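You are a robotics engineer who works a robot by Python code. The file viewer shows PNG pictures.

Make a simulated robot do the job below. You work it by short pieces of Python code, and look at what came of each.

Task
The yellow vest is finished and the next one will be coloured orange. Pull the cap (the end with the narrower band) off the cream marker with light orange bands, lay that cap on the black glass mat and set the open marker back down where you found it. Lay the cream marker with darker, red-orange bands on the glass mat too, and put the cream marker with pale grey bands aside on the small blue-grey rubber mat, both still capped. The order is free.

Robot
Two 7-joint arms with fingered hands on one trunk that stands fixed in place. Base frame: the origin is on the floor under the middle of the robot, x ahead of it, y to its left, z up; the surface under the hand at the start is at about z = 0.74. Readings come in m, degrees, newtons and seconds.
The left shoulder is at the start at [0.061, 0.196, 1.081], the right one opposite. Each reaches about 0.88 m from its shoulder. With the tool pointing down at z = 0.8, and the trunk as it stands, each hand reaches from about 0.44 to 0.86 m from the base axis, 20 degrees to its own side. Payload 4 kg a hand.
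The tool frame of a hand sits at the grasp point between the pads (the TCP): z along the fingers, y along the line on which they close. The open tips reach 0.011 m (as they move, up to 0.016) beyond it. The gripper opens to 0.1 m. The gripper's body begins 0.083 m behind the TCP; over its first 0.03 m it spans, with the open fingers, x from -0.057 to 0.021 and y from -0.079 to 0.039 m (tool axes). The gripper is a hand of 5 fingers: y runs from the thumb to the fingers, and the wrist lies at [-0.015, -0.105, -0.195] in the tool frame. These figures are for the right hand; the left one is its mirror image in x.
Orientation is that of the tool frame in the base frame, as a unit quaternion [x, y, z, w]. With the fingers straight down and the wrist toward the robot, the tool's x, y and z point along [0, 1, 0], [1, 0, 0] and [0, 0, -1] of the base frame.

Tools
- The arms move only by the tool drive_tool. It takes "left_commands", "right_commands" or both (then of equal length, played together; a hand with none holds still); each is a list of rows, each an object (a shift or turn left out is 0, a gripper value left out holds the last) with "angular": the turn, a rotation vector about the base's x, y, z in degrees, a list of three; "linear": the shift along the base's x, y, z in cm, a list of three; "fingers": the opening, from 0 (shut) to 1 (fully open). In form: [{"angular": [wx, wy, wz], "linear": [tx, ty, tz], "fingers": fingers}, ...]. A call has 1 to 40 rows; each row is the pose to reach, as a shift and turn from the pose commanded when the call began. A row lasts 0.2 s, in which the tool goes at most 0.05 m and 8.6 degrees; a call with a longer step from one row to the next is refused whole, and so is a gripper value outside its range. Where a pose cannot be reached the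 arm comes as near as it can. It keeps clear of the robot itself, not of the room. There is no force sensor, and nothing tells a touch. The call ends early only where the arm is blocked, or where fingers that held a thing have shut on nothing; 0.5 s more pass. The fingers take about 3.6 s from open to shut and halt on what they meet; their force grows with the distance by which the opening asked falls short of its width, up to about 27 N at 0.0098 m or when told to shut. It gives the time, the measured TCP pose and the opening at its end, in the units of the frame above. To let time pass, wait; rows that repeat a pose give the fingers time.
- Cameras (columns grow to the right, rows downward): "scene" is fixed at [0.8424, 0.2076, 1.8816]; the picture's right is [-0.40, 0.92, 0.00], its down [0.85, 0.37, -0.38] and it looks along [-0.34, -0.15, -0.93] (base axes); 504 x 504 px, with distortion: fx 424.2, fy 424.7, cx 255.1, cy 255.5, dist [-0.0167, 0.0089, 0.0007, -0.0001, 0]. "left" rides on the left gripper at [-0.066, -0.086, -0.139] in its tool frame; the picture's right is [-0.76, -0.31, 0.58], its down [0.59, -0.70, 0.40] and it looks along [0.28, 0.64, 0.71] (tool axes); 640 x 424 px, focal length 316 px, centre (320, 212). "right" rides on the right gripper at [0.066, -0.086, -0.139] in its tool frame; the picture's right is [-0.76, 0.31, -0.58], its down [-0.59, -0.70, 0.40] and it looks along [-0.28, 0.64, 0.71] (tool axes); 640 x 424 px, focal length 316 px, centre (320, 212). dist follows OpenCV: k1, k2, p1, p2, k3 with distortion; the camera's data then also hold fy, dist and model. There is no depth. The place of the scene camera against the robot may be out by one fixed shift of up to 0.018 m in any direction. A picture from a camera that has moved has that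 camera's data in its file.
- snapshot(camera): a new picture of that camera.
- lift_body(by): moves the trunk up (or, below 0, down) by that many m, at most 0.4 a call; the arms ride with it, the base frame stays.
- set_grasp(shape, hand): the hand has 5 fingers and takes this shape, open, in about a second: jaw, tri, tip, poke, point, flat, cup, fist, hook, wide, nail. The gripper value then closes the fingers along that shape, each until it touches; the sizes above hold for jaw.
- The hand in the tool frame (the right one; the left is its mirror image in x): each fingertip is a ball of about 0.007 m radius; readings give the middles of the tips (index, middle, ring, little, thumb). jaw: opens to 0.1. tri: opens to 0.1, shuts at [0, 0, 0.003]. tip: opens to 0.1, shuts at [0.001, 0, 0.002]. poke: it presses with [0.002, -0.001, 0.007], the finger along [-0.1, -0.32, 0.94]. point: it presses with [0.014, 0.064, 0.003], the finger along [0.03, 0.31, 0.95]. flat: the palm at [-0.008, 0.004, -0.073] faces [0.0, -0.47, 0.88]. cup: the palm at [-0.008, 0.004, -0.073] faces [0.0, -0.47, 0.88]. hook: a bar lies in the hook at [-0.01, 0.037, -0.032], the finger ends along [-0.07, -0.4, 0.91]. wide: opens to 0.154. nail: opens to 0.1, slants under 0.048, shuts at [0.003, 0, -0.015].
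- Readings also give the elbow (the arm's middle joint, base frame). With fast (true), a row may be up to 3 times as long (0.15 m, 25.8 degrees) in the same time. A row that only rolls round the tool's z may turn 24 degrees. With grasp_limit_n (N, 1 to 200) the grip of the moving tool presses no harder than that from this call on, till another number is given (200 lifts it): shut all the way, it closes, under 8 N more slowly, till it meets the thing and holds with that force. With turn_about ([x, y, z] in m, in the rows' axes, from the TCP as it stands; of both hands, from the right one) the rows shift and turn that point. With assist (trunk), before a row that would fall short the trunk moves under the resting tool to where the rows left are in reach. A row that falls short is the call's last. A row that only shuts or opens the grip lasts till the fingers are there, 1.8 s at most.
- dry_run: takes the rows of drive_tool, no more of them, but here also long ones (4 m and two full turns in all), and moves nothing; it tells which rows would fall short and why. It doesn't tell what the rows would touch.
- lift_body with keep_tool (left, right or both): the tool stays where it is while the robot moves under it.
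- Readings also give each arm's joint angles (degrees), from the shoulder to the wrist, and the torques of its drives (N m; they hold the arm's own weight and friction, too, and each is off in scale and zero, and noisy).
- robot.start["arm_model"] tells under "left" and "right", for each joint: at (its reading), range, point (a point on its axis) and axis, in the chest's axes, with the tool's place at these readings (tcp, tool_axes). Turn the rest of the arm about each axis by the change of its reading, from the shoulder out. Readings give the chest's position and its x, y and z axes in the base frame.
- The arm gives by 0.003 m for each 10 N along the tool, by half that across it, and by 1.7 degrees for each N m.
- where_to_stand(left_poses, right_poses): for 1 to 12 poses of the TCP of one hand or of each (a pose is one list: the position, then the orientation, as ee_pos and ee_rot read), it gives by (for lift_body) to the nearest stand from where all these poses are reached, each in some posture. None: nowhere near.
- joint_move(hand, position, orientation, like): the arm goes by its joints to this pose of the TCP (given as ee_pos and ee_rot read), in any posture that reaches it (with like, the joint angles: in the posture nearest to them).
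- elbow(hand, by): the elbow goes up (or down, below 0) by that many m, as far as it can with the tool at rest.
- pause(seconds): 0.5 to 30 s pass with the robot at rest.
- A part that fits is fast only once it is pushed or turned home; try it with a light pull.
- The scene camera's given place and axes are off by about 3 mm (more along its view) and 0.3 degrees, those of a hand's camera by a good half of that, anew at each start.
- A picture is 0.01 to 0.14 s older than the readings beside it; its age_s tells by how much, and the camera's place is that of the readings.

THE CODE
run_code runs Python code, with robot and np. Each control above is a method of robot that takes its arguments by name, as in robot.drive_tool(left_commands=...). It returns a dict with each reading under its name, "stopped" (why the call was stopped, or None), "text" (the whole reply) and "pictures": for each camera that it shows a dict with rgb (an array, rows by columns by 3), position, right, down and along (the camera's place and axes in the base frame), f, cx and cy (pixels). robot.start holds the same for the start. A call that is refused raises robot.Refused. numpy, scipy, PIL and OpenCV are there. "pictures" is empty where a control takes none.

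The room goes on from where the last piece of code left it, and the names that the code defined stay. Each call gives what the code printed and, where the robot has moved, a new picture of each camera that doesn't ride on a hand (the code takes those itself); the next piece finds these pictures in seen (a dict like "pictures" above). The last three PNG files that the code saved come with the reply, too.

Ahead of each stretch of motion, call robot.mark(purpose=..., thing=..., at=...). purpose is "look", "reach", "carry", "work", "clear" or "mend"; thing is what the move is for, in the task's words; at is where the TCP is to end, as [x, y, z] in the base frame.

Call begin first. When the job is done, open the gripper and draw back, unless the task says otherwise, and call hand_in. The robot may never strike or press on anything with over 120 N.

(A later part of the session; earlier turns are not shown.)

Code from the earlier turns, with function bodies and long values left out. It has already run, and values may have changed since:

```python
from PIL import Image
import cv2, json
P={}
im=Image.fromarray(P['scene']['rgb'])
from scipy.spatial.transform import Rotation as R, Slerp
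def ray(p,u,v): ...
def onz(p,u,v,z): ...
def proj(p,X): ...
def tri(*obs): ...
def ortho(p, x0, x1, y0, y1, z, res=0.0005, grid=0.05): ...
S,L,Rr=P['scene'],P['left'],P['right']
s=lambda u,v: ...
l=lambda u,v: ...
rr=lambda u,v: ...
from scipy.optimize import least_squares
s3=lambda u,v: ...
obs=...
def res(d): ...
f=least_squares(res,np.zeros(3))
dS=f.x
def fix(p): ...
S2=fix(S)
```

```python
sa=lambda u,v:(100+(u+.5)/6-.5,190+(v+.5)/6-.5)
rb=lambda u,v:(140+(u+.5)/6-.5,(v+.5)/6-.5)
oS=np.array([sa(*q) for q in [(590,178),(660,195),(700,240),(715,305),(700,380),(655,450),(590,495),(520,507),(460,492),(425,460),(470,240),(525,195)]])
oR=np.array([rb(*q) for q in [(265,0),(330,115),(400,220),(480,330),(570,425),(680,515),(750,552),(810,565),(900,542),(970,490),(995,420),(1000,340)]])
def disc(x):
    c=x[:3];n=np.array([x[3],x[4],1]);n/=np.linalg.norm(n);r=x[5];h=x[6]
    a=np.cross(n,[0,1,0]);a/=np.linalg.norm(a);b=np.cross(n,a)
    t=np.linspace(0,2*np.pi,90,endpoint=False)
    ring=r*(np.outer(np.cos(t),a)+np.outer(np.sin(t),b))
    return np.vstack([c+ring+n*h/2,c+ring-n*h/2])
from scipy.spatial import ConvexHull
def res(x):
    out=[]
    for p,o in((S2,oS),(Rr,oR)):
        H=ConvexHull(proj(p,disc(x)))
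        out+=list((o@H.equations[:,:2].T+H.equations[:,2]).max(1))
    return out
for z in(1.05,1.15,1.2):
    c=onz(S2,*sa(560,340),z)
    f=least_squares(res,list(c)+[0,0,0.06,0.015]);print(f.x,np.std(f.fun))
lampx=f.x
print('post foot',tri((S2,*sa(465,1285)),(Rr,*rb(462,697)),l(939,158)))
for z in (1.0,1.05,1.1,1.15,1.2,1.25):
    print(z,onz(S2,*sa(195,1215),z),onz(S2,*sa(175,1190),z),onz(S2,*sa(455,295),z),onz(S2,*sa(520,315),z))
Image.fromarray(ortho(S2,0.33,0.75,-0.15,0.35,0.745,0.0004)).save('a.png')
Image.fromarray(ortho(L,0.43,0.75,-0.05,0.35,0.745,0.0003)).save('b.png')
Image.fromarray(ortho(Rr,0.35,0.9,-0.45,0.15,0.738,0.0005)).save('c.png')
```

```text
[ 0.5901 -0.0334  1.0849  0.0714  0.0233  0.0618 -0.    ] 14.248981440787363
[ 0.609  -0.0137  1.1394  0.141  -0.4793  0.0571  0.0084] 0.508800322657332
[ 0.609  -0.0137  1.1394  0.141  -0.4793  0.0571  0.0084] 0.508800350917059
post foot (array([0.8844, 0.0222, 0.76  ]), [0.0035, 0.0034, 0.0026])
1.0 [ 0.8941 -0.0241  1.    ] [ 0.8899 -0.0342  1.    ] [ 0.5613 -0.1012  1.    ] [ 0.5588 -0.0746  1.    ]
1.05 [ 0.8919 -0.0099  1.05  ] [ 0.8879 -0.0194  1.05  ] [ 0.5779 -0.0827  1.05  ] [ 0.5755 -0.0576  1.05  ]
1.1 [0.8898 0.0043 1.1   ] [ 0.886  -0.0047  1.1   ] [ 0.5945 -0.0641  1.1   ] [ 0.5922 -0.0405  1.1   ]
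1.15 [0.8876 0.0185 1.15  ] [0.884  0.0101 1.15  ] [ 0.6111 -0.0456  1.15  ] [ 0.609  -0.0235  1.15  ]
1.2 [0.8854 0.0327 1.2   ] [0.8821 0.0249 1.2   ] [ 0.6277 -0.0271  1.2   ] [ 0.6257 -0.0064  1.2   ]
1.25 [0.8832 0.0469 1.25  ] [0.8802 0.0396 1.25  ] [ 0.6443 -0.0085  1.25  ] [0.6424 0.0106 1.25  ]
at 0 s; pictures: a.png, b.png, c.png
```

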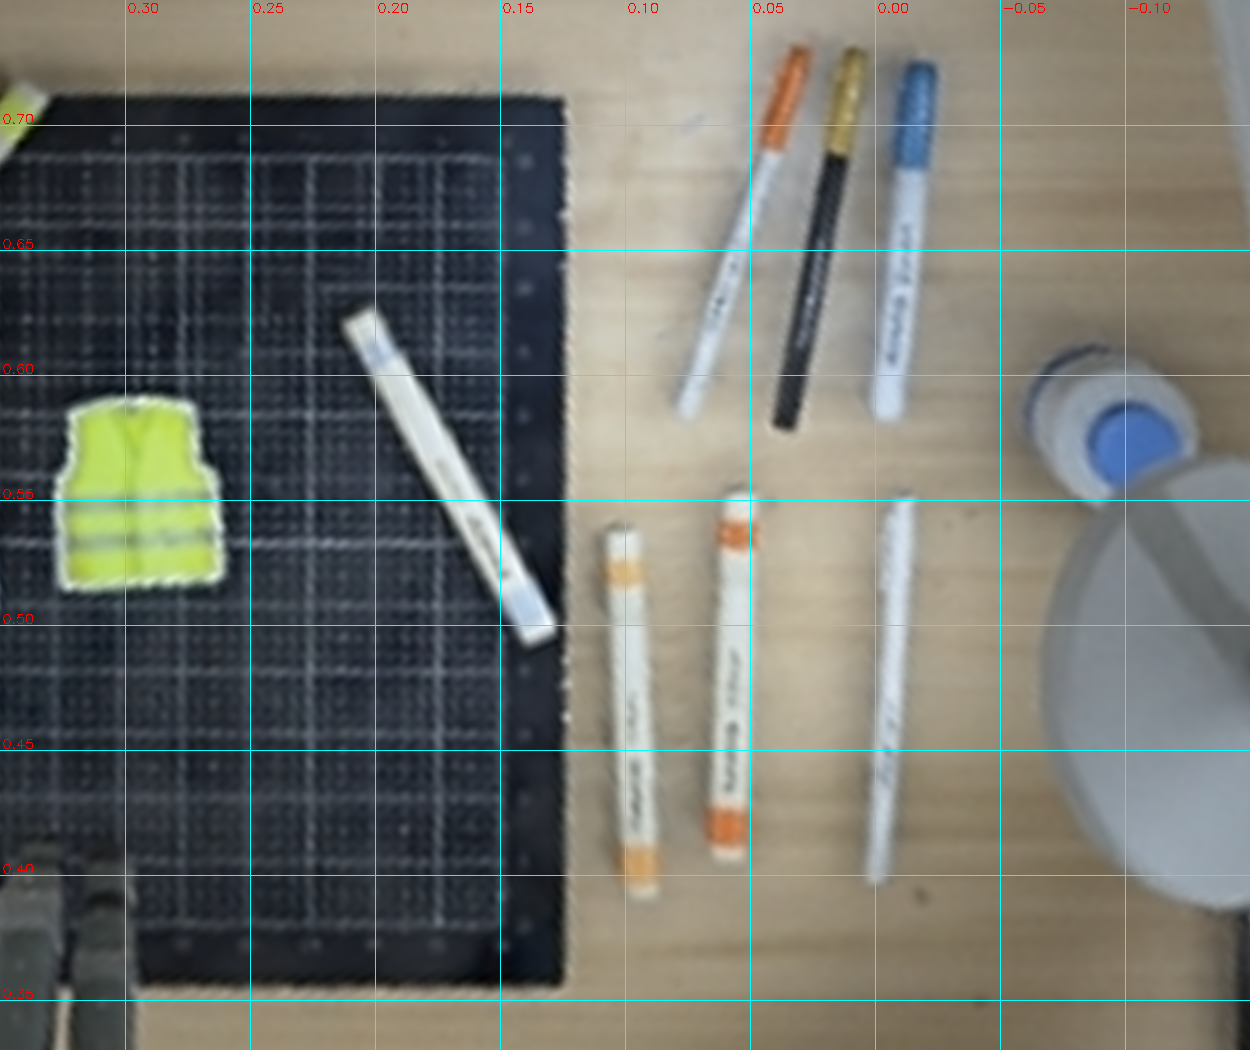

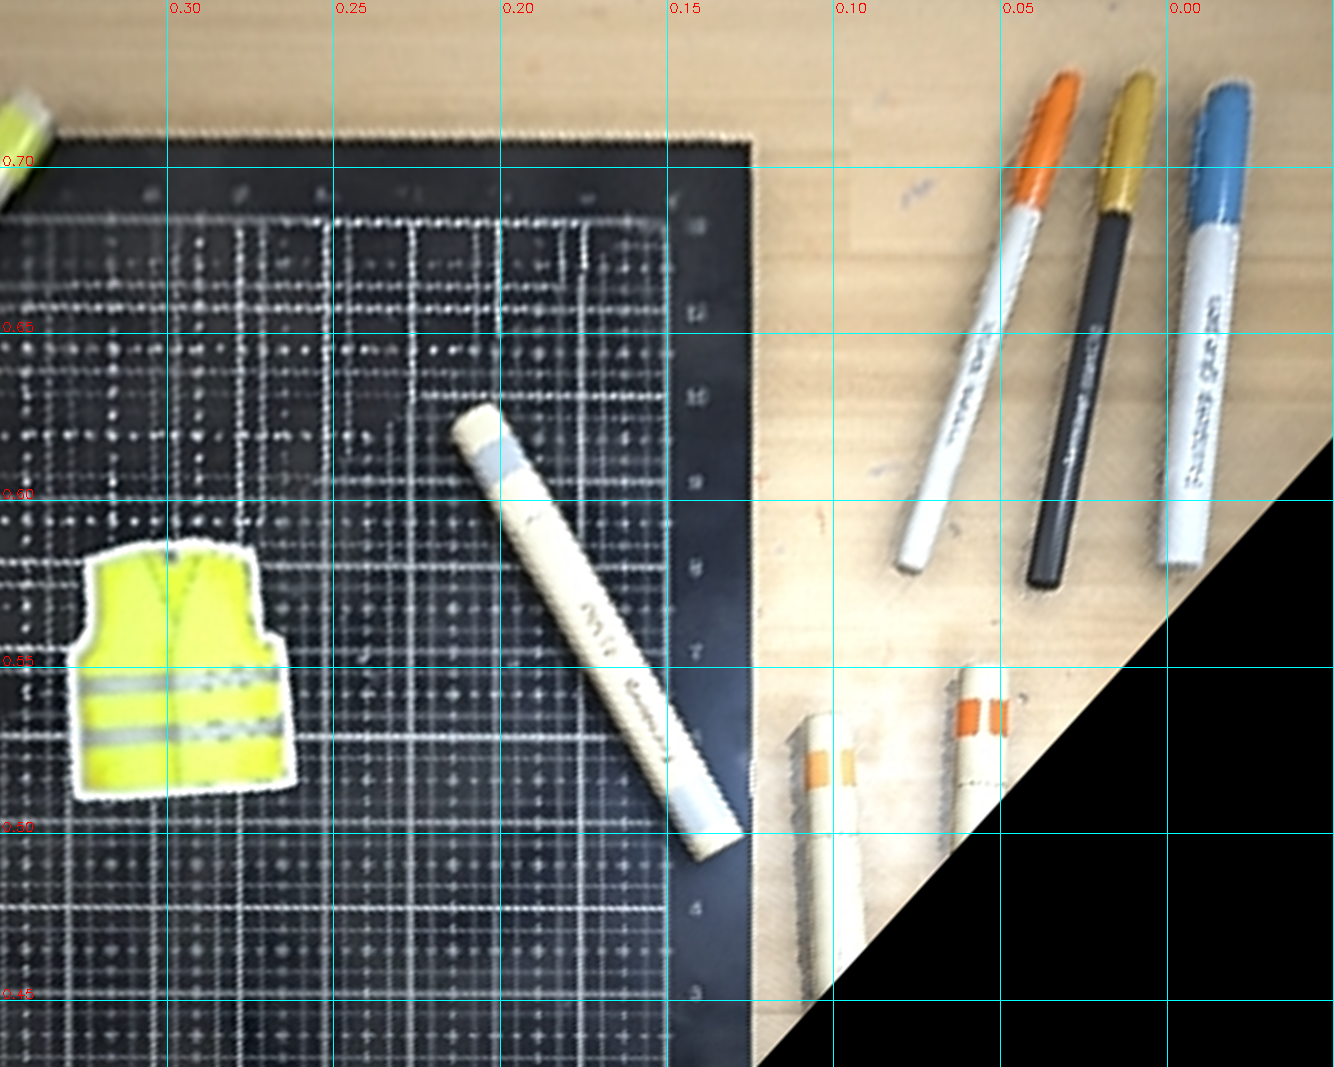

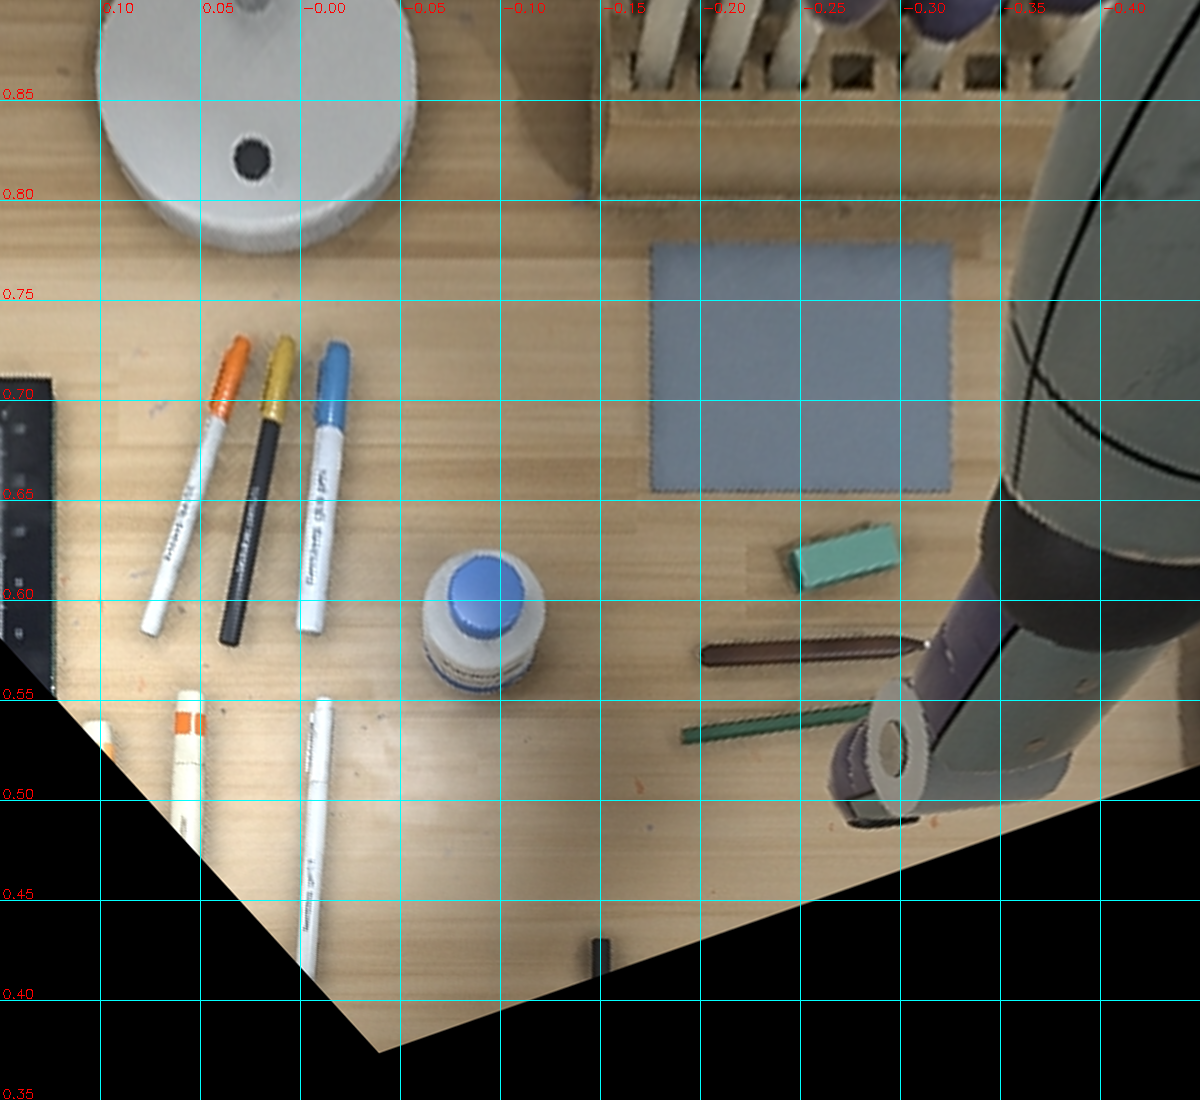

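```python
AM=robot.start['arm_model']
st=robot.start
def fk(h,q,state=None):
    state=state or st
    m=AM[h];C=np.array(state['chest axes']).T;c=np.array(state['chest position'])
    Rm=np.eye(3);t=np.zeros(3);pts=[]
    for i in range(7):
        p=np.array(m['point'][i]);a=np.array(m['axis'][i]);a=a/np.linalg.norm(a)
        pts.append(Rm@p+t)
        Ri=R.from_rotvec(a*np.radians(q[i]-m['at'][i])).as_matrix()
        t=t+Rm@(p-Ri@p);Rm=Rm@Ri
    tcp=Rm@np.array(m['tcp'])+t;T=Rm@np.array(m['tool_axes']).T
    return C@tcp+c,C@T,np.array(pts)@C.T+c
for h in('left','right'):
    print(fk(h,st[h+'_joint angles']))
R0=R.from_matrix(np.array([[0,1,0],[1,0,0],[0,0,-1]]).T)
def ori(yaw,roll=0,lean=0):
    # yaw about base z; roll about tool x ; lean about tool y
    return R.from_euler('z',yaw,degrees=True)*R0*R.from_euler('x',roll,degrees=True)*R.from_euler('y',lean,degrees=True)
def ik(h,p,Ro,q0,state=None):
    rg=np.array(AM[h]['range'])
    def res(q):
        t,T,_=fk(h,q,state)
        return np.r_[(t-p)*1000,R.from_matrix(T@Ro.as_matrix().T).as_rotvec(degrees=True)*2,(q-q0)*0.003]
    f=least_squares(res,np.clip(q0,rg[:,0]+.1,rg[:,1]-.1),bounds=(rg[:,0],rg[:,1]))
    return f.x,np.linalg.norm(f.fun[:6])
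def row(h,p,Ro,f=None,state=None):
    state=state or st
    d={'linear':list(map(float,(np.array(p)-state[h+'_ee_pos'])*100)),'angular':list(map(float,(Ro*R.from_quat(state[h+'_ee_rot']).inv()).as_rotvec(degrees=True)))}
    if f is not None:d['fingers']=float(f)
    return d
def dry(h,poses):
    r=robot.dry_run(**{h+'_commands':[row(h,p,o) for p,o in poses]});print(h,r['text'])
dry('right',[([0.48,-0.05,0.9],ori(50)),([0.56,0.17,0.82],ori(119.5)),([0.56,0.17,0.752],ori(119.5)),([0.56,0.17,0.85],ori(119.5)),([0.716,-0.25,0.85],ori(30)),([0.716,-0.25,0.75],ori(30))])
dry('right',[([0.43,0.096,0.82],ori(92)),([0.43,0.096,0.747],ori(92))])
dry('left',[([0.48,0.057,0.82],ori(-92)),([0.48,0.057,0.747],ori(-92)),([0.44,0.25,0.8],ori(-45))])
dry('left',[([0.56,0.17,0.82],ori(-60.5)),([0.56,0.17,0.752],ori(-60.5)),([0.716,-0.25,0.85],ori(-35)),([0.716,-0.25,0.75],ori(-35))])
```

```text
(array([0.4895, 0.2831, 1.1185]), array([[ 0.0008,  1.    , -0.0018],
       [ 1.    , -0.0008,  0.0007],
       [ 0.0006, -0.0018, -1.    ]]), array([[0.0618, 0.126 , 1.0801],
       [0.0618, 0.1969, 1.0801],
       [0.1197, 0.2815, 1.0701],
       [0.2719, 0.4697, 1.0704],
       [0.3233, 0.4279, 1.1529],
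       [0.3846, 0.2981, 1.3136],
       [0.4176, 0.2981, 1.2697]]))
(array([ 0.5035, -0.1322,  1.1006]), array([[ 0.0018,  1.    , -0.0014],
       [ 1.    , -0.0018,  0.0001],
       [ 0.    , -0.0014, -1.    ]]), array([[ 0.0617, -0.1245,  1.08  ],
       [ 0.0617, -0.1954,  1.08  ],
       [ 0.1422, -0.2595,  1.0798],
       [ 0.3445, -0.3913,  1.099 ],
       [ 0.3807, -0.3194,  1.1678],
       [ 0.3986, -0.147 ,  1.2958],
       [ 0.4316, -0.1471,  1.2518]]))
right every row is in reach
right fingertips at the last pose, as now bent (base frame): [[0.761, -0.217, 0.751], [0.771, -0.231, 0.747], [0.779, -0.246, 0.751], [0.783, -0.261, 0.772], [0.666, -0.279, 0.747]]
right every row is in reach
right fingertips at the last pose, as now bent (base frame): [[0.422, 0.151, 0.748], [0.439, 0.154, 0.744], [0.456, 0.154, 0.748], [0.471, 0.151, 0.769], [0.432, 0.038, 0.744]]
left every row is in reach
left fingertips at the last pose, as now bent (base frame): [[0.474, 0.207, 0.801], [0.487, 0.218, 0.797], [0.5, 0.229, 0.801], [0.507, 0.243, 0.822], [0.398, 0.291, 0.798]]
left left hand would fall short: row 3, 4 (row 3: joint 2 at its end (1 is at the shoulder); short by 0.035 m and 2.0 degrees; the last pose is in reach with the trunk moved by -0.2 m; with assist the robot looks for a place from which the rows are in reach)
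left fingertips at the last pose, as now bent (base frame): [[0.757, -0.286, 0.751], [0.768, -0.273, 0.747], [0.779, -0.26, 0.751], [0.783, -0.245, 0.772], [0.668, -0.216, 0.748]]
at 0 s; pictures: scene
```

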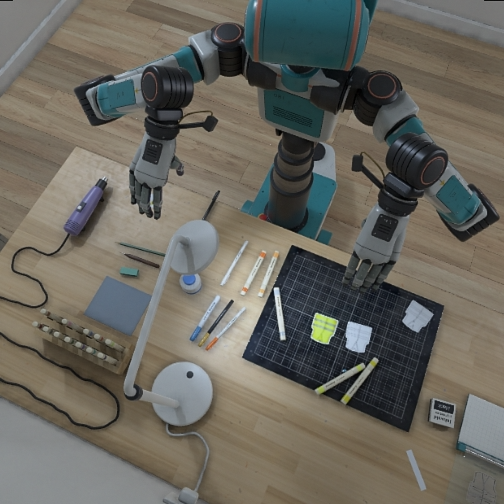

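```python
lampP=np.vstack([disc(lampx)[::4],np.linspace([0.62,-0.03,1.18],[0.885,0.022,1.17],20),np.linspace([0.885,0.022,0.76],[0.885,0.022,1.17],20)])
def segd(a,b,Q):
    t=np.clip((Q-a)@(b-a)/((b-a)@(b-a)),0,1);return np.linalg.norm(Q-a-np.outer(t,b-a),axis=1).min()
def clr(h,q,state=None):
    t,T,pts=fk(h,q,state);sx=1 if h=='right' else -1
    cam=t+T@[sx*0.066,-0.086,-0.139]
    return dict(up=segd(pts[1],pts[3],lampP),fore=min(segd(pts[3],pts[4],lampP),segd(pts[4],pts[5],lampP)),hand=min(segd(pts[5],t+T@[-sx*.015,0.03,-0.08],lampP),segd(t+T@[-sx*.015,0.03,-0.08],t+T@[0,0.056,0],lampP)),cam=np.linalg.norm(lampP-cam,axis=1).min())
rng=np.random.default_rng(0)
def fam(h,p,o,n=25):
    rg=np.array(AM[h]['range']);out=[]
    for i in range(n):
        q0=np.array(st[h+'_joint angles'])+rng.normal(0,35,7)
        q,e=ik(h,np.array(p),o,q0)
        if e<0.5: out.append((fk(h,q)[2][3],q))
    out.sort(key=lambda a:a[0][2])
    for e,q in out[::max(1,len(out)//7)]+out[-1:]: print(e,q.round(),{k:round(v,3) for k,v in clr(h,q).items()})
    print()
fam('right',[0.56,0.17,0.752],ori(119.5))
fam('right',[0.716,-0.25,0.75],ori(30))
fam('right',[0.43,0.096,0.747],ori(92))
fam('left',[0.48,0.057,0.747],ori(-92))
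r=robot.dry_run(right_commands=[row('right',[0.48,-0.05,0.9],ori(50))]);print({k:v for k,v in r.items() if k!='pictures'})
```

```text
[ 0.3477 -0.0699  0.9345] [ 66. -19. -24.  38.  48. -96. -85.] {'up': np.float64(0.289), 'fore': np.float64(0.209), 'hand': np.float64(0.209), 'cam': np.float64(0.259)}
[ 0.3577 -0.0869  0.9411] [ 69. -15. -38.  38.  63. -91. -82.] {'up': np.float64(0.279), 'fore': np.float64(0.204), 'hand': np.float64(0.209), 'cam': np.float64(0.259)}
[ 0.363  -0.0948  0.9465] [ 70. -13. -45.  38.  70. -89. -81.] {'up': np.float64(0.273), 'fore': np.float64(0.2), 'hand': np.float64(0.209), 'cam': np.float64(0.259)}
[ 0.3668 -0.1002  0.9513] [ 72. -12. -50.  38.  76. -87. -80.] {'up': np.float64(0.268), 'fore': np.float64(0.196), 'hand': np.float64(0.209), 'cam': np.float64(0.259)}
[ 0.3689 -0.103   0.9543] [ 73. -12. -53.  38.  79. -86. -80.] {'up': np.float64(0.266), 'fore': np.float64(0.194), 'hand': np.float64(0.209), 'cam': np.float64(0.259)}
[ 0.3742 -0.1095  0.9632] [ 75. -10. -61.  38.  87. -83. -79.] {'up': np.float64(0.258), 'fore': np.float64(0.188), 'hand': np.float64(0.209), 'cam': np.float64(0.259)}
[ 0.3765 -0.1119  0.9675] [ 76.  -9. -65.  38.  91. -82. -79.] {'up': np.float64(0.254), 'fore': np.float64(0.185), 'hand': np.float64(0.209), 'cam': np.float64(0.259)}
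[ 0.3811 -0.1163  0.9778] [ 79.  -8. -73.  38.  99. -79. -80.] {'up': np.float64(0.245), 'fore': np.float64(0.178), 'hand': np.float64(0.209), 'cam': np.float64(0.259)}
[ 0.384  -0.1184  0.9855] [ 81.  -8. -78.  38. 105. -77. -80.] {'up': np.float64(0.239), 'fore': np.float64(0.172), 'hand': np.float64(0.209), 'cam': np.float64(0.259)}

[ 0.3332 -0.236   0.8718] [ 55.   6.  14.  61.  19. -82. -43.] {'up': np.float64(0.39), 'fore': np.float64(0.301), 'hand': np.float64(0.272), 'cam': np.float64(0.281)}
[ 0.3201 -0.3122  0.8843] [ 56.  21. -14.  61.  43. -73. -28.] {'up': np.float64(0.431), 'fore': np.float64(0.303), 'hand': np.float64(0.272), 'cam': np.float64(0.281)}
[ 0.3182 -0.3389  0.9003] [ 58.  27. -26.  61.  52. -68. -24.] {'up': np.float64(0.439), 'fore': np.float64(0.303), 'hand': np.float64(0.272), 'cam': np.float64(0.281)}
[ 0.3181 -0.3435  0.9039] [ 59.  28. -29.  61.  54. -67. -23.] {'up': np.float64(0.44), 'fore': np.float64(0.303), 'hand': np.float64(0.272), 'cam': np.float64(0.281)}
[ 0.3182 -0.3563  0.9156] [ 61.  31. -36.  61.  59. -64. -21.] {'up': np.float64(0.443), 'fore': np.float64(0.303), 'hand': np.float64(0.272), 'cam': np.float64(0.281)}
[ 0.3235 -0.3888  0.9672] [ 72.  39. -64.  61.  77. -52. -15.] {'up': np.float64(0.442), 'fore': np.float64(0.303), 'hand': np.float64(0.272), 'cam': np.float64(0.281)}
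[ 0.3251 -0.3919  0.9763] [ 74.  39. -69.  61.  80. -50. -14.] {'up': np.float64(0.441), 'fore': np.float64(0.303), 'hand': np.float64(0.272), 'cam': np.float64(0.281)}
[ 0.3271 -0.3946  0.9873] [ 77.  40. -75.  61.  84. -47. -14.] {'up': np.float64(0.439), 'fore': np.float64(0.303), 'hand': np.float64(0.272), 'cam': np.float64(0.281)}
[ 0.343  -0.3924  1.0527] [  94.   40. -110.   61.  109.  -33.  -16.] {'up': np.float64(0.414), 'fore': np.float64(0.303), 'hand': np.float64(0.272), 'cam': np.float64(0.281)}
[ 0.343  -0.3924  1.0527] [  94.   40. -110.   61.  109.  -33.  -16.] {'up': np.float64(0.414), 'fore': np.float64(0.303), 'hand': np.float64(0.272), 'cam': np.float64(0.281)}

[ 0.2484 -0.204   0.7905] [ 37.   5. -38. 105.  50. -95. -36.] {'up': np.float64(0.473), 'fore': np.float64(0.22), 'hand': np.float64(0.22), 'cam': np.float64(0.313)}
[ 0.2903 -0.2611  0.8307] [ 47.  15. -52. 105.  61. -82. -27.] {'up': np.float64(0.45), 'fore': np.float64(0.22), 'hand': np.float64(0.22), 'cam': np.float64(0.313)}
[ 0.3059 -0.2782  0.8515] [ 52.  18. -58. 105.  65. -76. -25.] {'up': np.float64(0.438), 'fore': np.float64(0.22), 'hand': np.float64(0.22), 'cam': np.float64(0.313)}
[ 0.3171 -0.2888  0.8685] [ 56.  20. -63. 105.  67. -72. -23.] {'up': np.float64(0.428), 'fore': np.float64(0.22), 'hand': np.float64(0.22), 'cam': np.float64(0.313)}
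[ 0.335  -0.3028  0.8998] [ 63.  23. -71. 105.  71. -65. -20.] {'up': np.float64(0.409), 'fore': np.float64(0.22), 'hand': np.float64(0.22), 'cam': np.float64(0.313)}
[ 0.3455 -0.3089  0.921 ] [ 67.  24. -77. 105.  74. -61. -18.] {'up': np.float64(0.395), 'fore': np.float64(0.22), 'hand': np.float64(0.22), 'cam': np.float64(0.313)}
[ 0.3498 -0.3108  0.9304] [ 69.  25. -79. 105.  75. -59. -18.] {'up': np.float64(0.39), 'fore': np.float64(0.22), 'hand': np.float64(0.22), 'cam': np.float64(0.313)}
[ 0.36   -0.3139  0.9548] [ 75.  25. -86. 105.  78. -54. -16.] {'up': np.float64(0.375), 'fore': np.float64(0.219), 'hand': np.float64(0.22), 'cam': np.float64(0.313)}
[ 0.3943 -0.2845  1.091 ] [ 102.   19. -119.  105.   97.  -26.  -14.] {'up': np.float64(0.292), 'fore': np.float64(0.191), 'hand': np.float64(0.22), 'cam': np.float64(0.313)}
[ 0.3943 -0.2845  1.091 ] [ 102.   19. -119.  105.   97.  -26.  -14.] {'up': np.float64(0.292), 'fore': np.float64(0.191), 'hand': np.float64(0.22), 'cam': np.float64(0.313)}

[0.2471 0.3062 0.811 ] [ 38.  21. -26. 103.  66. -96. -49.] {'up': np.float64(0.514), 'fore': np.float64(0.266), 'hand': np.float64(0.266), 'cam': np.float64(0.33)}
[0.2587 0.3431 0.8381] [ 43.  28. -36. 103.  72. -88. -46.] {'up': np.float64(0.513), 'fore': np.float64(0.266), 'hand': np.float64(0.266), 'cam': np.float64(0.33)}
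[0.2615 0.3506 0.8452] [ 44.  30. -38. 103.  74. -86. -45.] {'up': np.float64(0.513), 'fore': np.float64(0.266), 'hand': np.float64(0.266), 'cam': np.float64(0.33)}
[0.2643 0.3575 0.8524] [ 45.  31. -40. 103.  75. -84. -44.] {'up': np.float64(0.512), 'fore': np.float64(0.266), 'hand': np.float64(0.266), 'cam': np.float64(0.33)}
[0.2711 0.3723 0.8701] [ 49.  34. -46. 103.  79. -79. -43.] {'up': np.float64(0.511), 'fore': np.float64(0.266), 'hand': np.float64(0.266), 'cam': np.float64(0.33)}
[0.2766 0.3825 0.8849] [ 52.  37. -51. 103.  81. -76. -43.] {'up': np.float64(0.509), 'fore': np.float64(0.266), 'hand': np.float64(0.266), 'cam': np.float64(0.33)}
[0.2871 0.3978 0.9139] [ 58.  40. -60. 103.  86. -69. -42.] {'up': np.float64(0.505), 'fore': np.float64(0.266), 'hand': np.float64(0.266), 'cam': np.float64(0.33)}
[0.2954 0.4066 0.9382] [ 64.  42. -69. 103.  89. -64. -42.] {'up': np.float64(0.5), 'fore': np.float64(0.266), 'hand': np.float64(0.266), 'cam': np.float64(0.33)}
[0.3028 0.4119 0.9601] [ 70.  44. -76. 103.  93. -59. -42.] {'up': np.float64(0.495), 'fore': np.float64(0.266), 'hand': np.float64(0.266), 'cam': np.float64(0.33)}

{'stopped': None, 'text': 'every row is in reach\nright fingertips at the last pose, as now bent (base frame): [[0.511, -0.004, 0.901], [0.525, -0.013, 0.897], [0.538, -0.024, 0.901], [0.547, -0.037, 0.922], [0.443, -0.094, 0.897]]', 'every row is in reach': '', 'right fingertips at the last pose, as now bent (base frame)': [[0.511, -0.004, 0.901], [0.525, -0.013, 0.897], [0.538, -0.024, 0.901], [0.547, -0.037, 0.922], [0.443, -0.094, 0.897]]}
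at 0 s; pictures: scene
```

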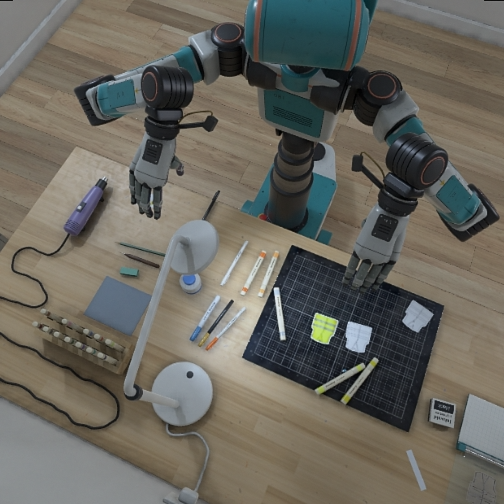

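```python
from scipy.interpolate import PchipInterpolator, CubicSpline
cmd={h:(np.array(st[h+'_ee_pos'],float),R.from_quat(st[h+'_ee_rot'])) for h in('left','right')}
cur={h:np.r_[st[h+'_ee_pos'],0,0,0,1.0] for h in('left','right')}   # x y z yaw roll lean fingers
def path(h,wps,vl=0.035,va=7.5,vf=0.055,n=None,ease=True):
    W=np.array([cur[h]]+[np.array(w,float) for w in wps])
    def cost(A):
        d=np.diff(A,axis=0)
        return np.maximum.reduce([np.linalg.norm(d[:,:3],axis=1)/vl,np.linalg.norm(d[:,3:6],axis=1)/va,abs(d[:,6])/vf])+1e-6
    t=np.r_[0,np.cumsum(cost(W))]
    D=PchipInterpolator(t,W)(np.linspace(0,t[-1],400))
    c=np.r_[0,np.cumsum(cost(D))]
    N=n or int(np.ceil(c[-1]+(2 if ease else 0)))
    v=np.ones(N)
    if ease and N>=4: v[0]=.4;v[1]=.8;v[-1]=.3;v[-2]=.65
    u=np.cumsum(v)/v.sum()*c[-1]
    return np.stack([np.interp(u,c,D[:,k]) for k in range(7)],1)
def rows(h,A,fing=True):
    p0,r0=cmd[h];out=[]
    for a in A:
        d={'linear':list(map(float,(a[:3]-p0)*100)),'angular':list(map(float,(ori(*a[3:6])*r0.inv()).as_rotvec(degrees=True)))}
        if fing and np.ptp(np.r_[A[:,6],cur[h][6]])>1e-6:d['fingers']=float(np.clip(a[6],0,1))
        out.append(d)
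    return out
def check(h,A):
    q=np.array(st[h+'_joint angles']);m={}
    for a in A:
        q,e=ik(h,a[:3],ori(*a[3:6]),q);c=clr(h,q)
        for k in c:m[k]=min(m.get(k,9),round(float(c[k]),3))
    print(len(A),'rows; lamp distance of centre lines',m,'q',q.round())
    print(robot.dry_run(**{h+'_commands':rows(h,A)})['text'])
def show(h):
    print(h,'pos',st[h+'_ee_pos'],'rot err',(R.from_quat(st[h+'_ee_rot'])*cmd[h][1].inv()).as_rotvec(degrees=True).round(2),'cmd',cmd[h][0],'w',st[h+'_gripper_width'])
    print('  tips',st[h+'_fingertips']);print('  q',st[h+'_joint angles'],'tau',st[h+'_joint torques'],'elbow',st[h+'_elbow'])
def go(left=None,right=None,**kw):
    global st
    a={h:A for h,A in(('left',left),('right',right)) if A is not None}
    r=robot.drive_tool(**{h+'_commands':rows(h,A) for h,A in a.items()},**kw)
    st={**st,**r}
    print('stopped:',r['stopped'],'clock',r.get('clock'))
    if r['stopped'] or 'short' in r['text']:print(r['text'])
    for h,A in a.items():
        cur[h]=A[-1].copy();cmd[h]=(A[-1][:3].copy(),ori(*A[-1][3:6]));show(h)
    return r
def snap(c):
    p=robot.snapshot(camera=c)['pictures'][c]
    return fix(p) if c=='scene' else p
def tips(h):
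    return R.from_quat(st[h+'_ee_rot']).apply(st[h+'_fingertips'])+st[h+'_ee_pos']
A=path('right',[[0.475,-0.10,0.93,35,0,0,0.75],[0.475,0.03,0.83,80,0,0,0.5],[0.558,0.169,0.795,119.3,0,0,0.34]])
check('right',A)
print(ori(90,0,8).apply([0,0,-1]),ori(90,20,0).apply([0,0,-1]))
```

```text
19 rows; lamp distance of centre lines {'up': 0.244, 'fore': 0.13, 'hand': 0.081, 'cam': 0.168} q [ 79.  -7. -64.  45.  92. -84. -74.]
every row is in reach
right fingertips at the last pose, as now bent (base frame): [[0.526, 0.214, 0.796], [0.54, 0.224, 0.792], [0.555, 0.233, 0.796], [0.57, 0.236, 0.817], [0.586, 0.119, 0.792]]
[ 0.1392 -0.      0.9903] [0.     0.342  0.9397]
at 0 s; pictures: scene
```

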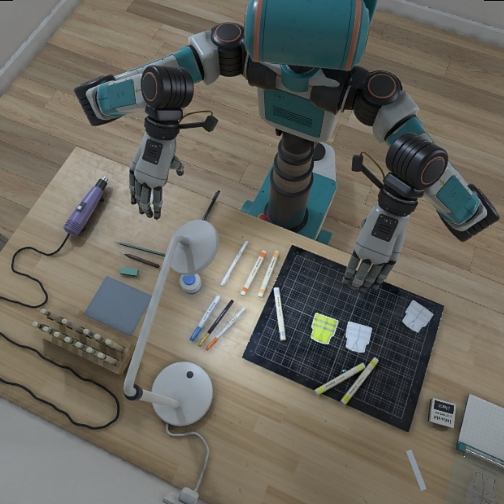

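```python
A=path('right',[[0.46,-0.115,0.93,33,0,0,0.75],[0.47,0.02,0.825,80,0,0,0.5],[0.558,0.169,0.795,119.3,0,0,0.34]])
q=np.array(st['right_joint angles'])
for a in A:
    q,e=ik('right',a[:3],ori(*a[3:6]),q);print(a[:4],{k:round(float(v),3) for k,v in clr('right',q).items()})
robot.mark(purpose='reach',thing='cream marker with pale grey bands',at=[0.558,0.169,0.754])
r=robot.set_grasp(shape='tri',hand='right');st={**st,**r};show('right')
go(right=A)
R1=snap('right');L1=snap('left')
Image.fromarray(R1['rgb']).resize((1280,848),Image.LANCZOS).save('r.png')
Image.fromarray(L1['rgb']).resize((1280,848),Image.LANCZOS).save('l.png')
print(st['chest position'])
```

```text
[ 0.4988 -0.1329  1.0877  1.965 ] {'up': 0.416, 'fore': 0.244, 'hand': 0.082, 'cam': 0.17}
[ 0.4905 -0.1321  1.0613  6.0439] {'up': 0.432, 'fore': 0.238, 'hand': 0.09, 'cam': 0.172}
[ 0.4803 -0.1301  1.0282 11.513 ] {'up': 0.451, 'fore': 0.234, 'hand': 0.102, 'cam': 0.181}
[ 0.471  -0.1268  0.995  17.589 ] {'up': 0.468, 'fore': 0.232, 'hand': 0.113, 'cam': 0.195}
[ 0.4634 -0.1218  0.9618 24.6192] {'up': 0.483, 'fore': 0.231, 'hand': 0.129, 'cam': 0.211}
[ 0.46   -0.1158  0.9332 32.0423] {'up': 0.492, 'fore': 0.23, 'hand': 0.146, 'cam': 0.224}
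[ 0.4602 -0.1061  0.9099 39.4653] {'up': 0.495, 'fore': 0.224, 'hand': 0.159, 'cam': 0.233}
[ 0.461  -0.0893  0.889  46.8884] {'up': 0.492, 'fore': 0.213, 'hand': 0.168, 'cam': 0.239}
[ 0.4623 -0.0677  0.8704 54.3115] {'up': 0.485, 'fore': 0.199, 'hand': 0.173, 'cam': 0.242}
[ 0.464  -0.0432  0.8542 61.7346] {'up': 0.475, 'fore': 0.184, 'hand': 0.172, 'cam': 0.242}
[ 0.4661 -0.0173  0.8403 69.1577] {'up': 0.46, 'fore': 0.169, 'hand': 0.166, 'cam': 0.241}
[ 0.4687  0.0086  0.8292 76.5808] {'up': 0.442, 'fore': 0.155, 'hand': 0.155, 'cam': 0.239}
[ 0.4727  0.0334  0.8205 84.0039] {'up': 0.42, 'fore': 0.143, 'hand': 0.143, 'cam': 0.234}
[ 0.4828  0.0594  0.8126 91.427 ] {'up': 0.392, 'fore': 0.134, 'hand': 0.134, 'cam': 0.227}
[ 0.4985  0.0869  0.8056 98.8501] {'up': 0.359, 'fore': 0.133, 'hand': 0.133, 'cam': 0.219}
[  0.5177   0.1151   0.8001 106.1157] {'up': 0.322, 'fore': 0.143, 'hand': 0.145, 'cam': 0.214}
[  0.5382   0.1428   0.7965 112.9869] {'up': 0.283, 'fore': 0.151, 'hand': 0.166, 'cam': 0.214}
[  0.5517   0.1607   0.7953 117.3213] {'up': 0.257, 'fore': 0.153, 'hand': 0.169, 'cam': 0.218}
[  0.558   0.169   0.795 119.3  ] {'up': 0.244, 'fore': 0.153, 'hand': 0.17, 'cam': 0.221}
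right pos [0.5029, -0.133, 1.1009] rot err [0. 0. 0.] cmd [ 0.503  -0.133   1.1009] w 0.0998
  tips [[0.0086, 0.0543, -0.0004], [-0.0095, 0.0573, 0.0041], [-0.0239, -0.0155, -0.0343], [-0.0351, -0.014, -0.0418], [-0.0003, -0.0581, 0.003]]
  q [97.7, 38.5, -48.7, 115.8, 69.3, -115.2, 62.2] tau [16.36, -0.57, 7.8, -2.73, -0.7, 0.11, -0.06] elbow [0.3434, -0.3923, 1.0988]
stopped: None clock 5.2
right pos [0.5579, 0.169, 0.794] rot err [ 0.33  0.09 -0.12] cmd [0.558 0.169 0.795] w 0.0351
  tips [[0.0088, 0.0243, 0.0034], [-0.009, 0.0241, 0.0018], [-0.0233, -0.0167, -0.0409], [-0.0331, -0.0164, -0.0487], [0.0, -0.024, 0.0012]]
  q [82.5, -5.5, -74.7, 44.8, 103.1, -78.9, -74.5] tau [20.58, -2.38, 7.43, 1.85, 0.53, -0.05, 0.05] elbow [0.3893, -0.1371, 0.999]
[0.0425, 0.0008, 1.0824]
at 5 s; pictures: scene, r.png, l.png
```

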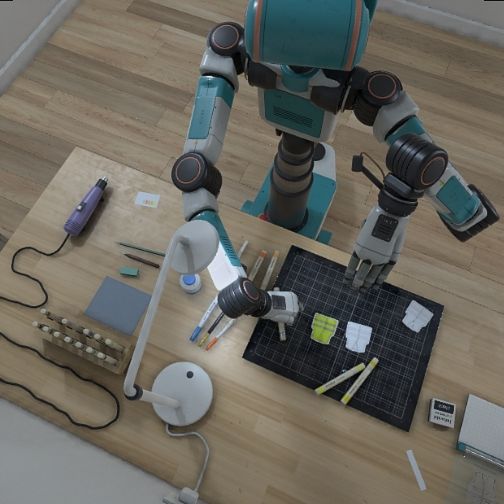

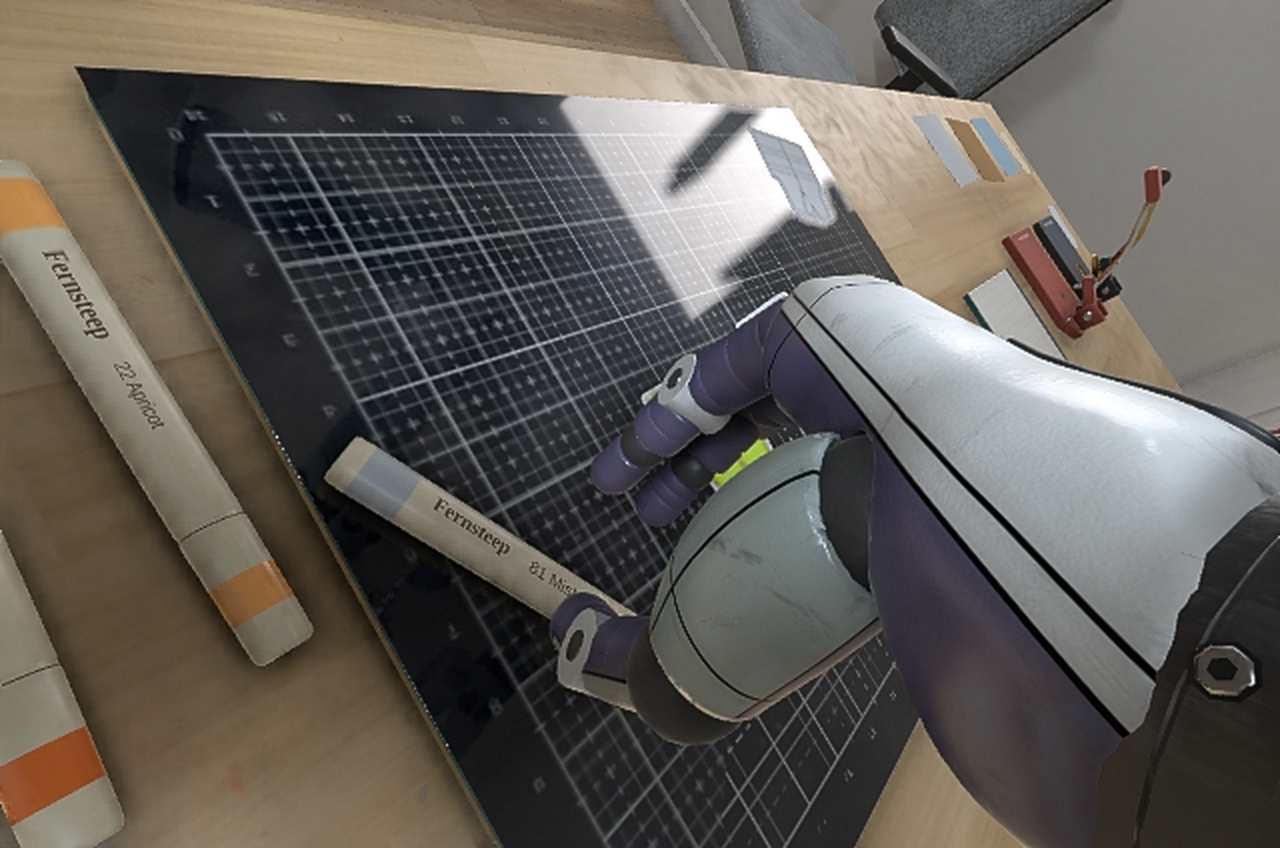

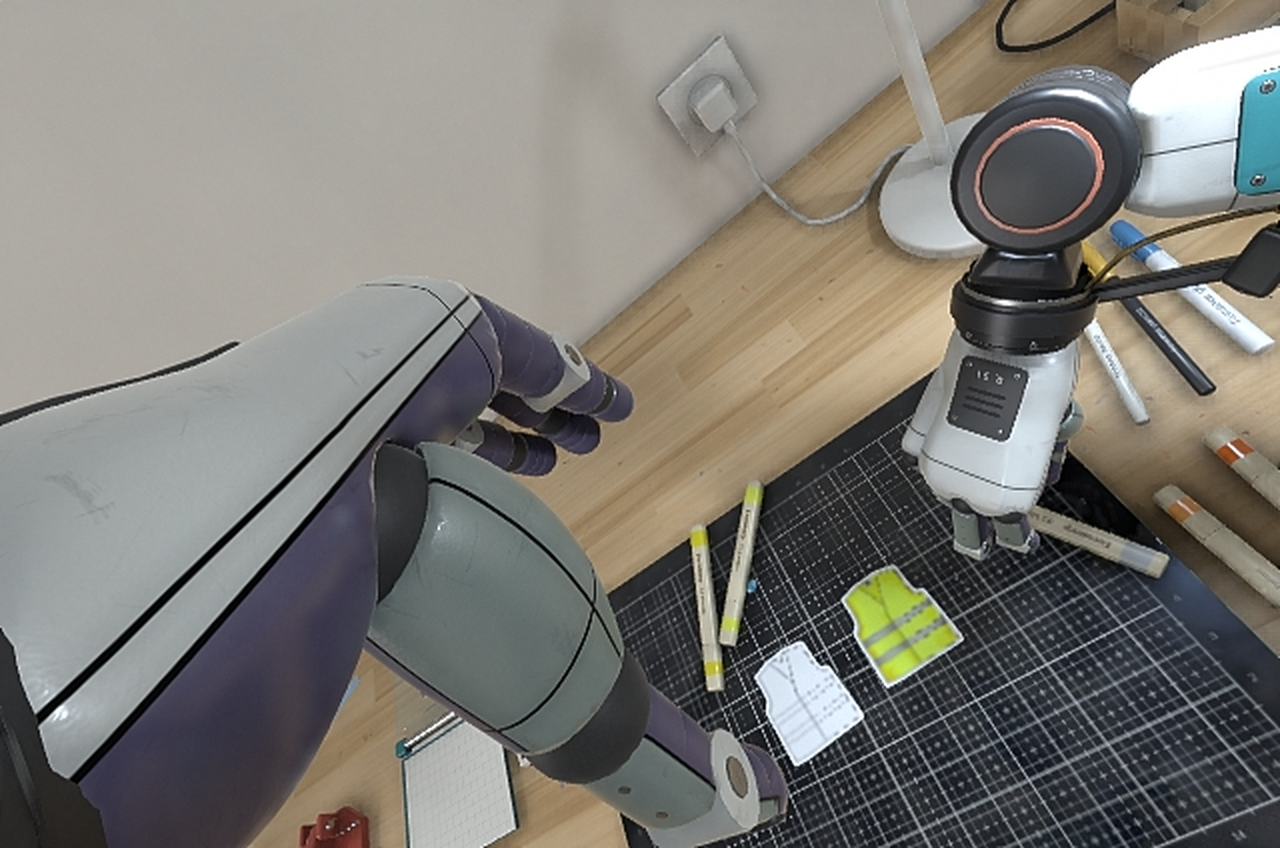

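```python
Image.fromarray(ortho(R1,0.34,0.62,0.03,0.30,0.740,0.00025)).save('a.png')
Image.fromarray(ortho(L1,0.34,0.62,0.03,0.30,0.740,0.00025)).save('b.png')
Image.fromarray(R1['rgb']).crop((0,190,330,424)).resize((1485,1053),Image.LANCZOS).save('c.png')
print(R1['position'])
print(proj(R1,tips('right'))*2+.5,proj(L1,tips('right'))*2+.5)
```

```text
[0.5433 0.061  0.9333]
[[620.5978 466.5199]
 [668.0733 498.4107]
 [781.9087 616.5682]
 [839.7875 631.3871]
 [589.5425 626.7567]] [[1029.6253  536.6476]
 [1001.0651  523.7441]
 [ 996.9858  439.5544]
 [ 978.9651  430.0487]
 [1049.3452  466.6185]]
at 5 s; pictures: a.png, b.png, c.png
```

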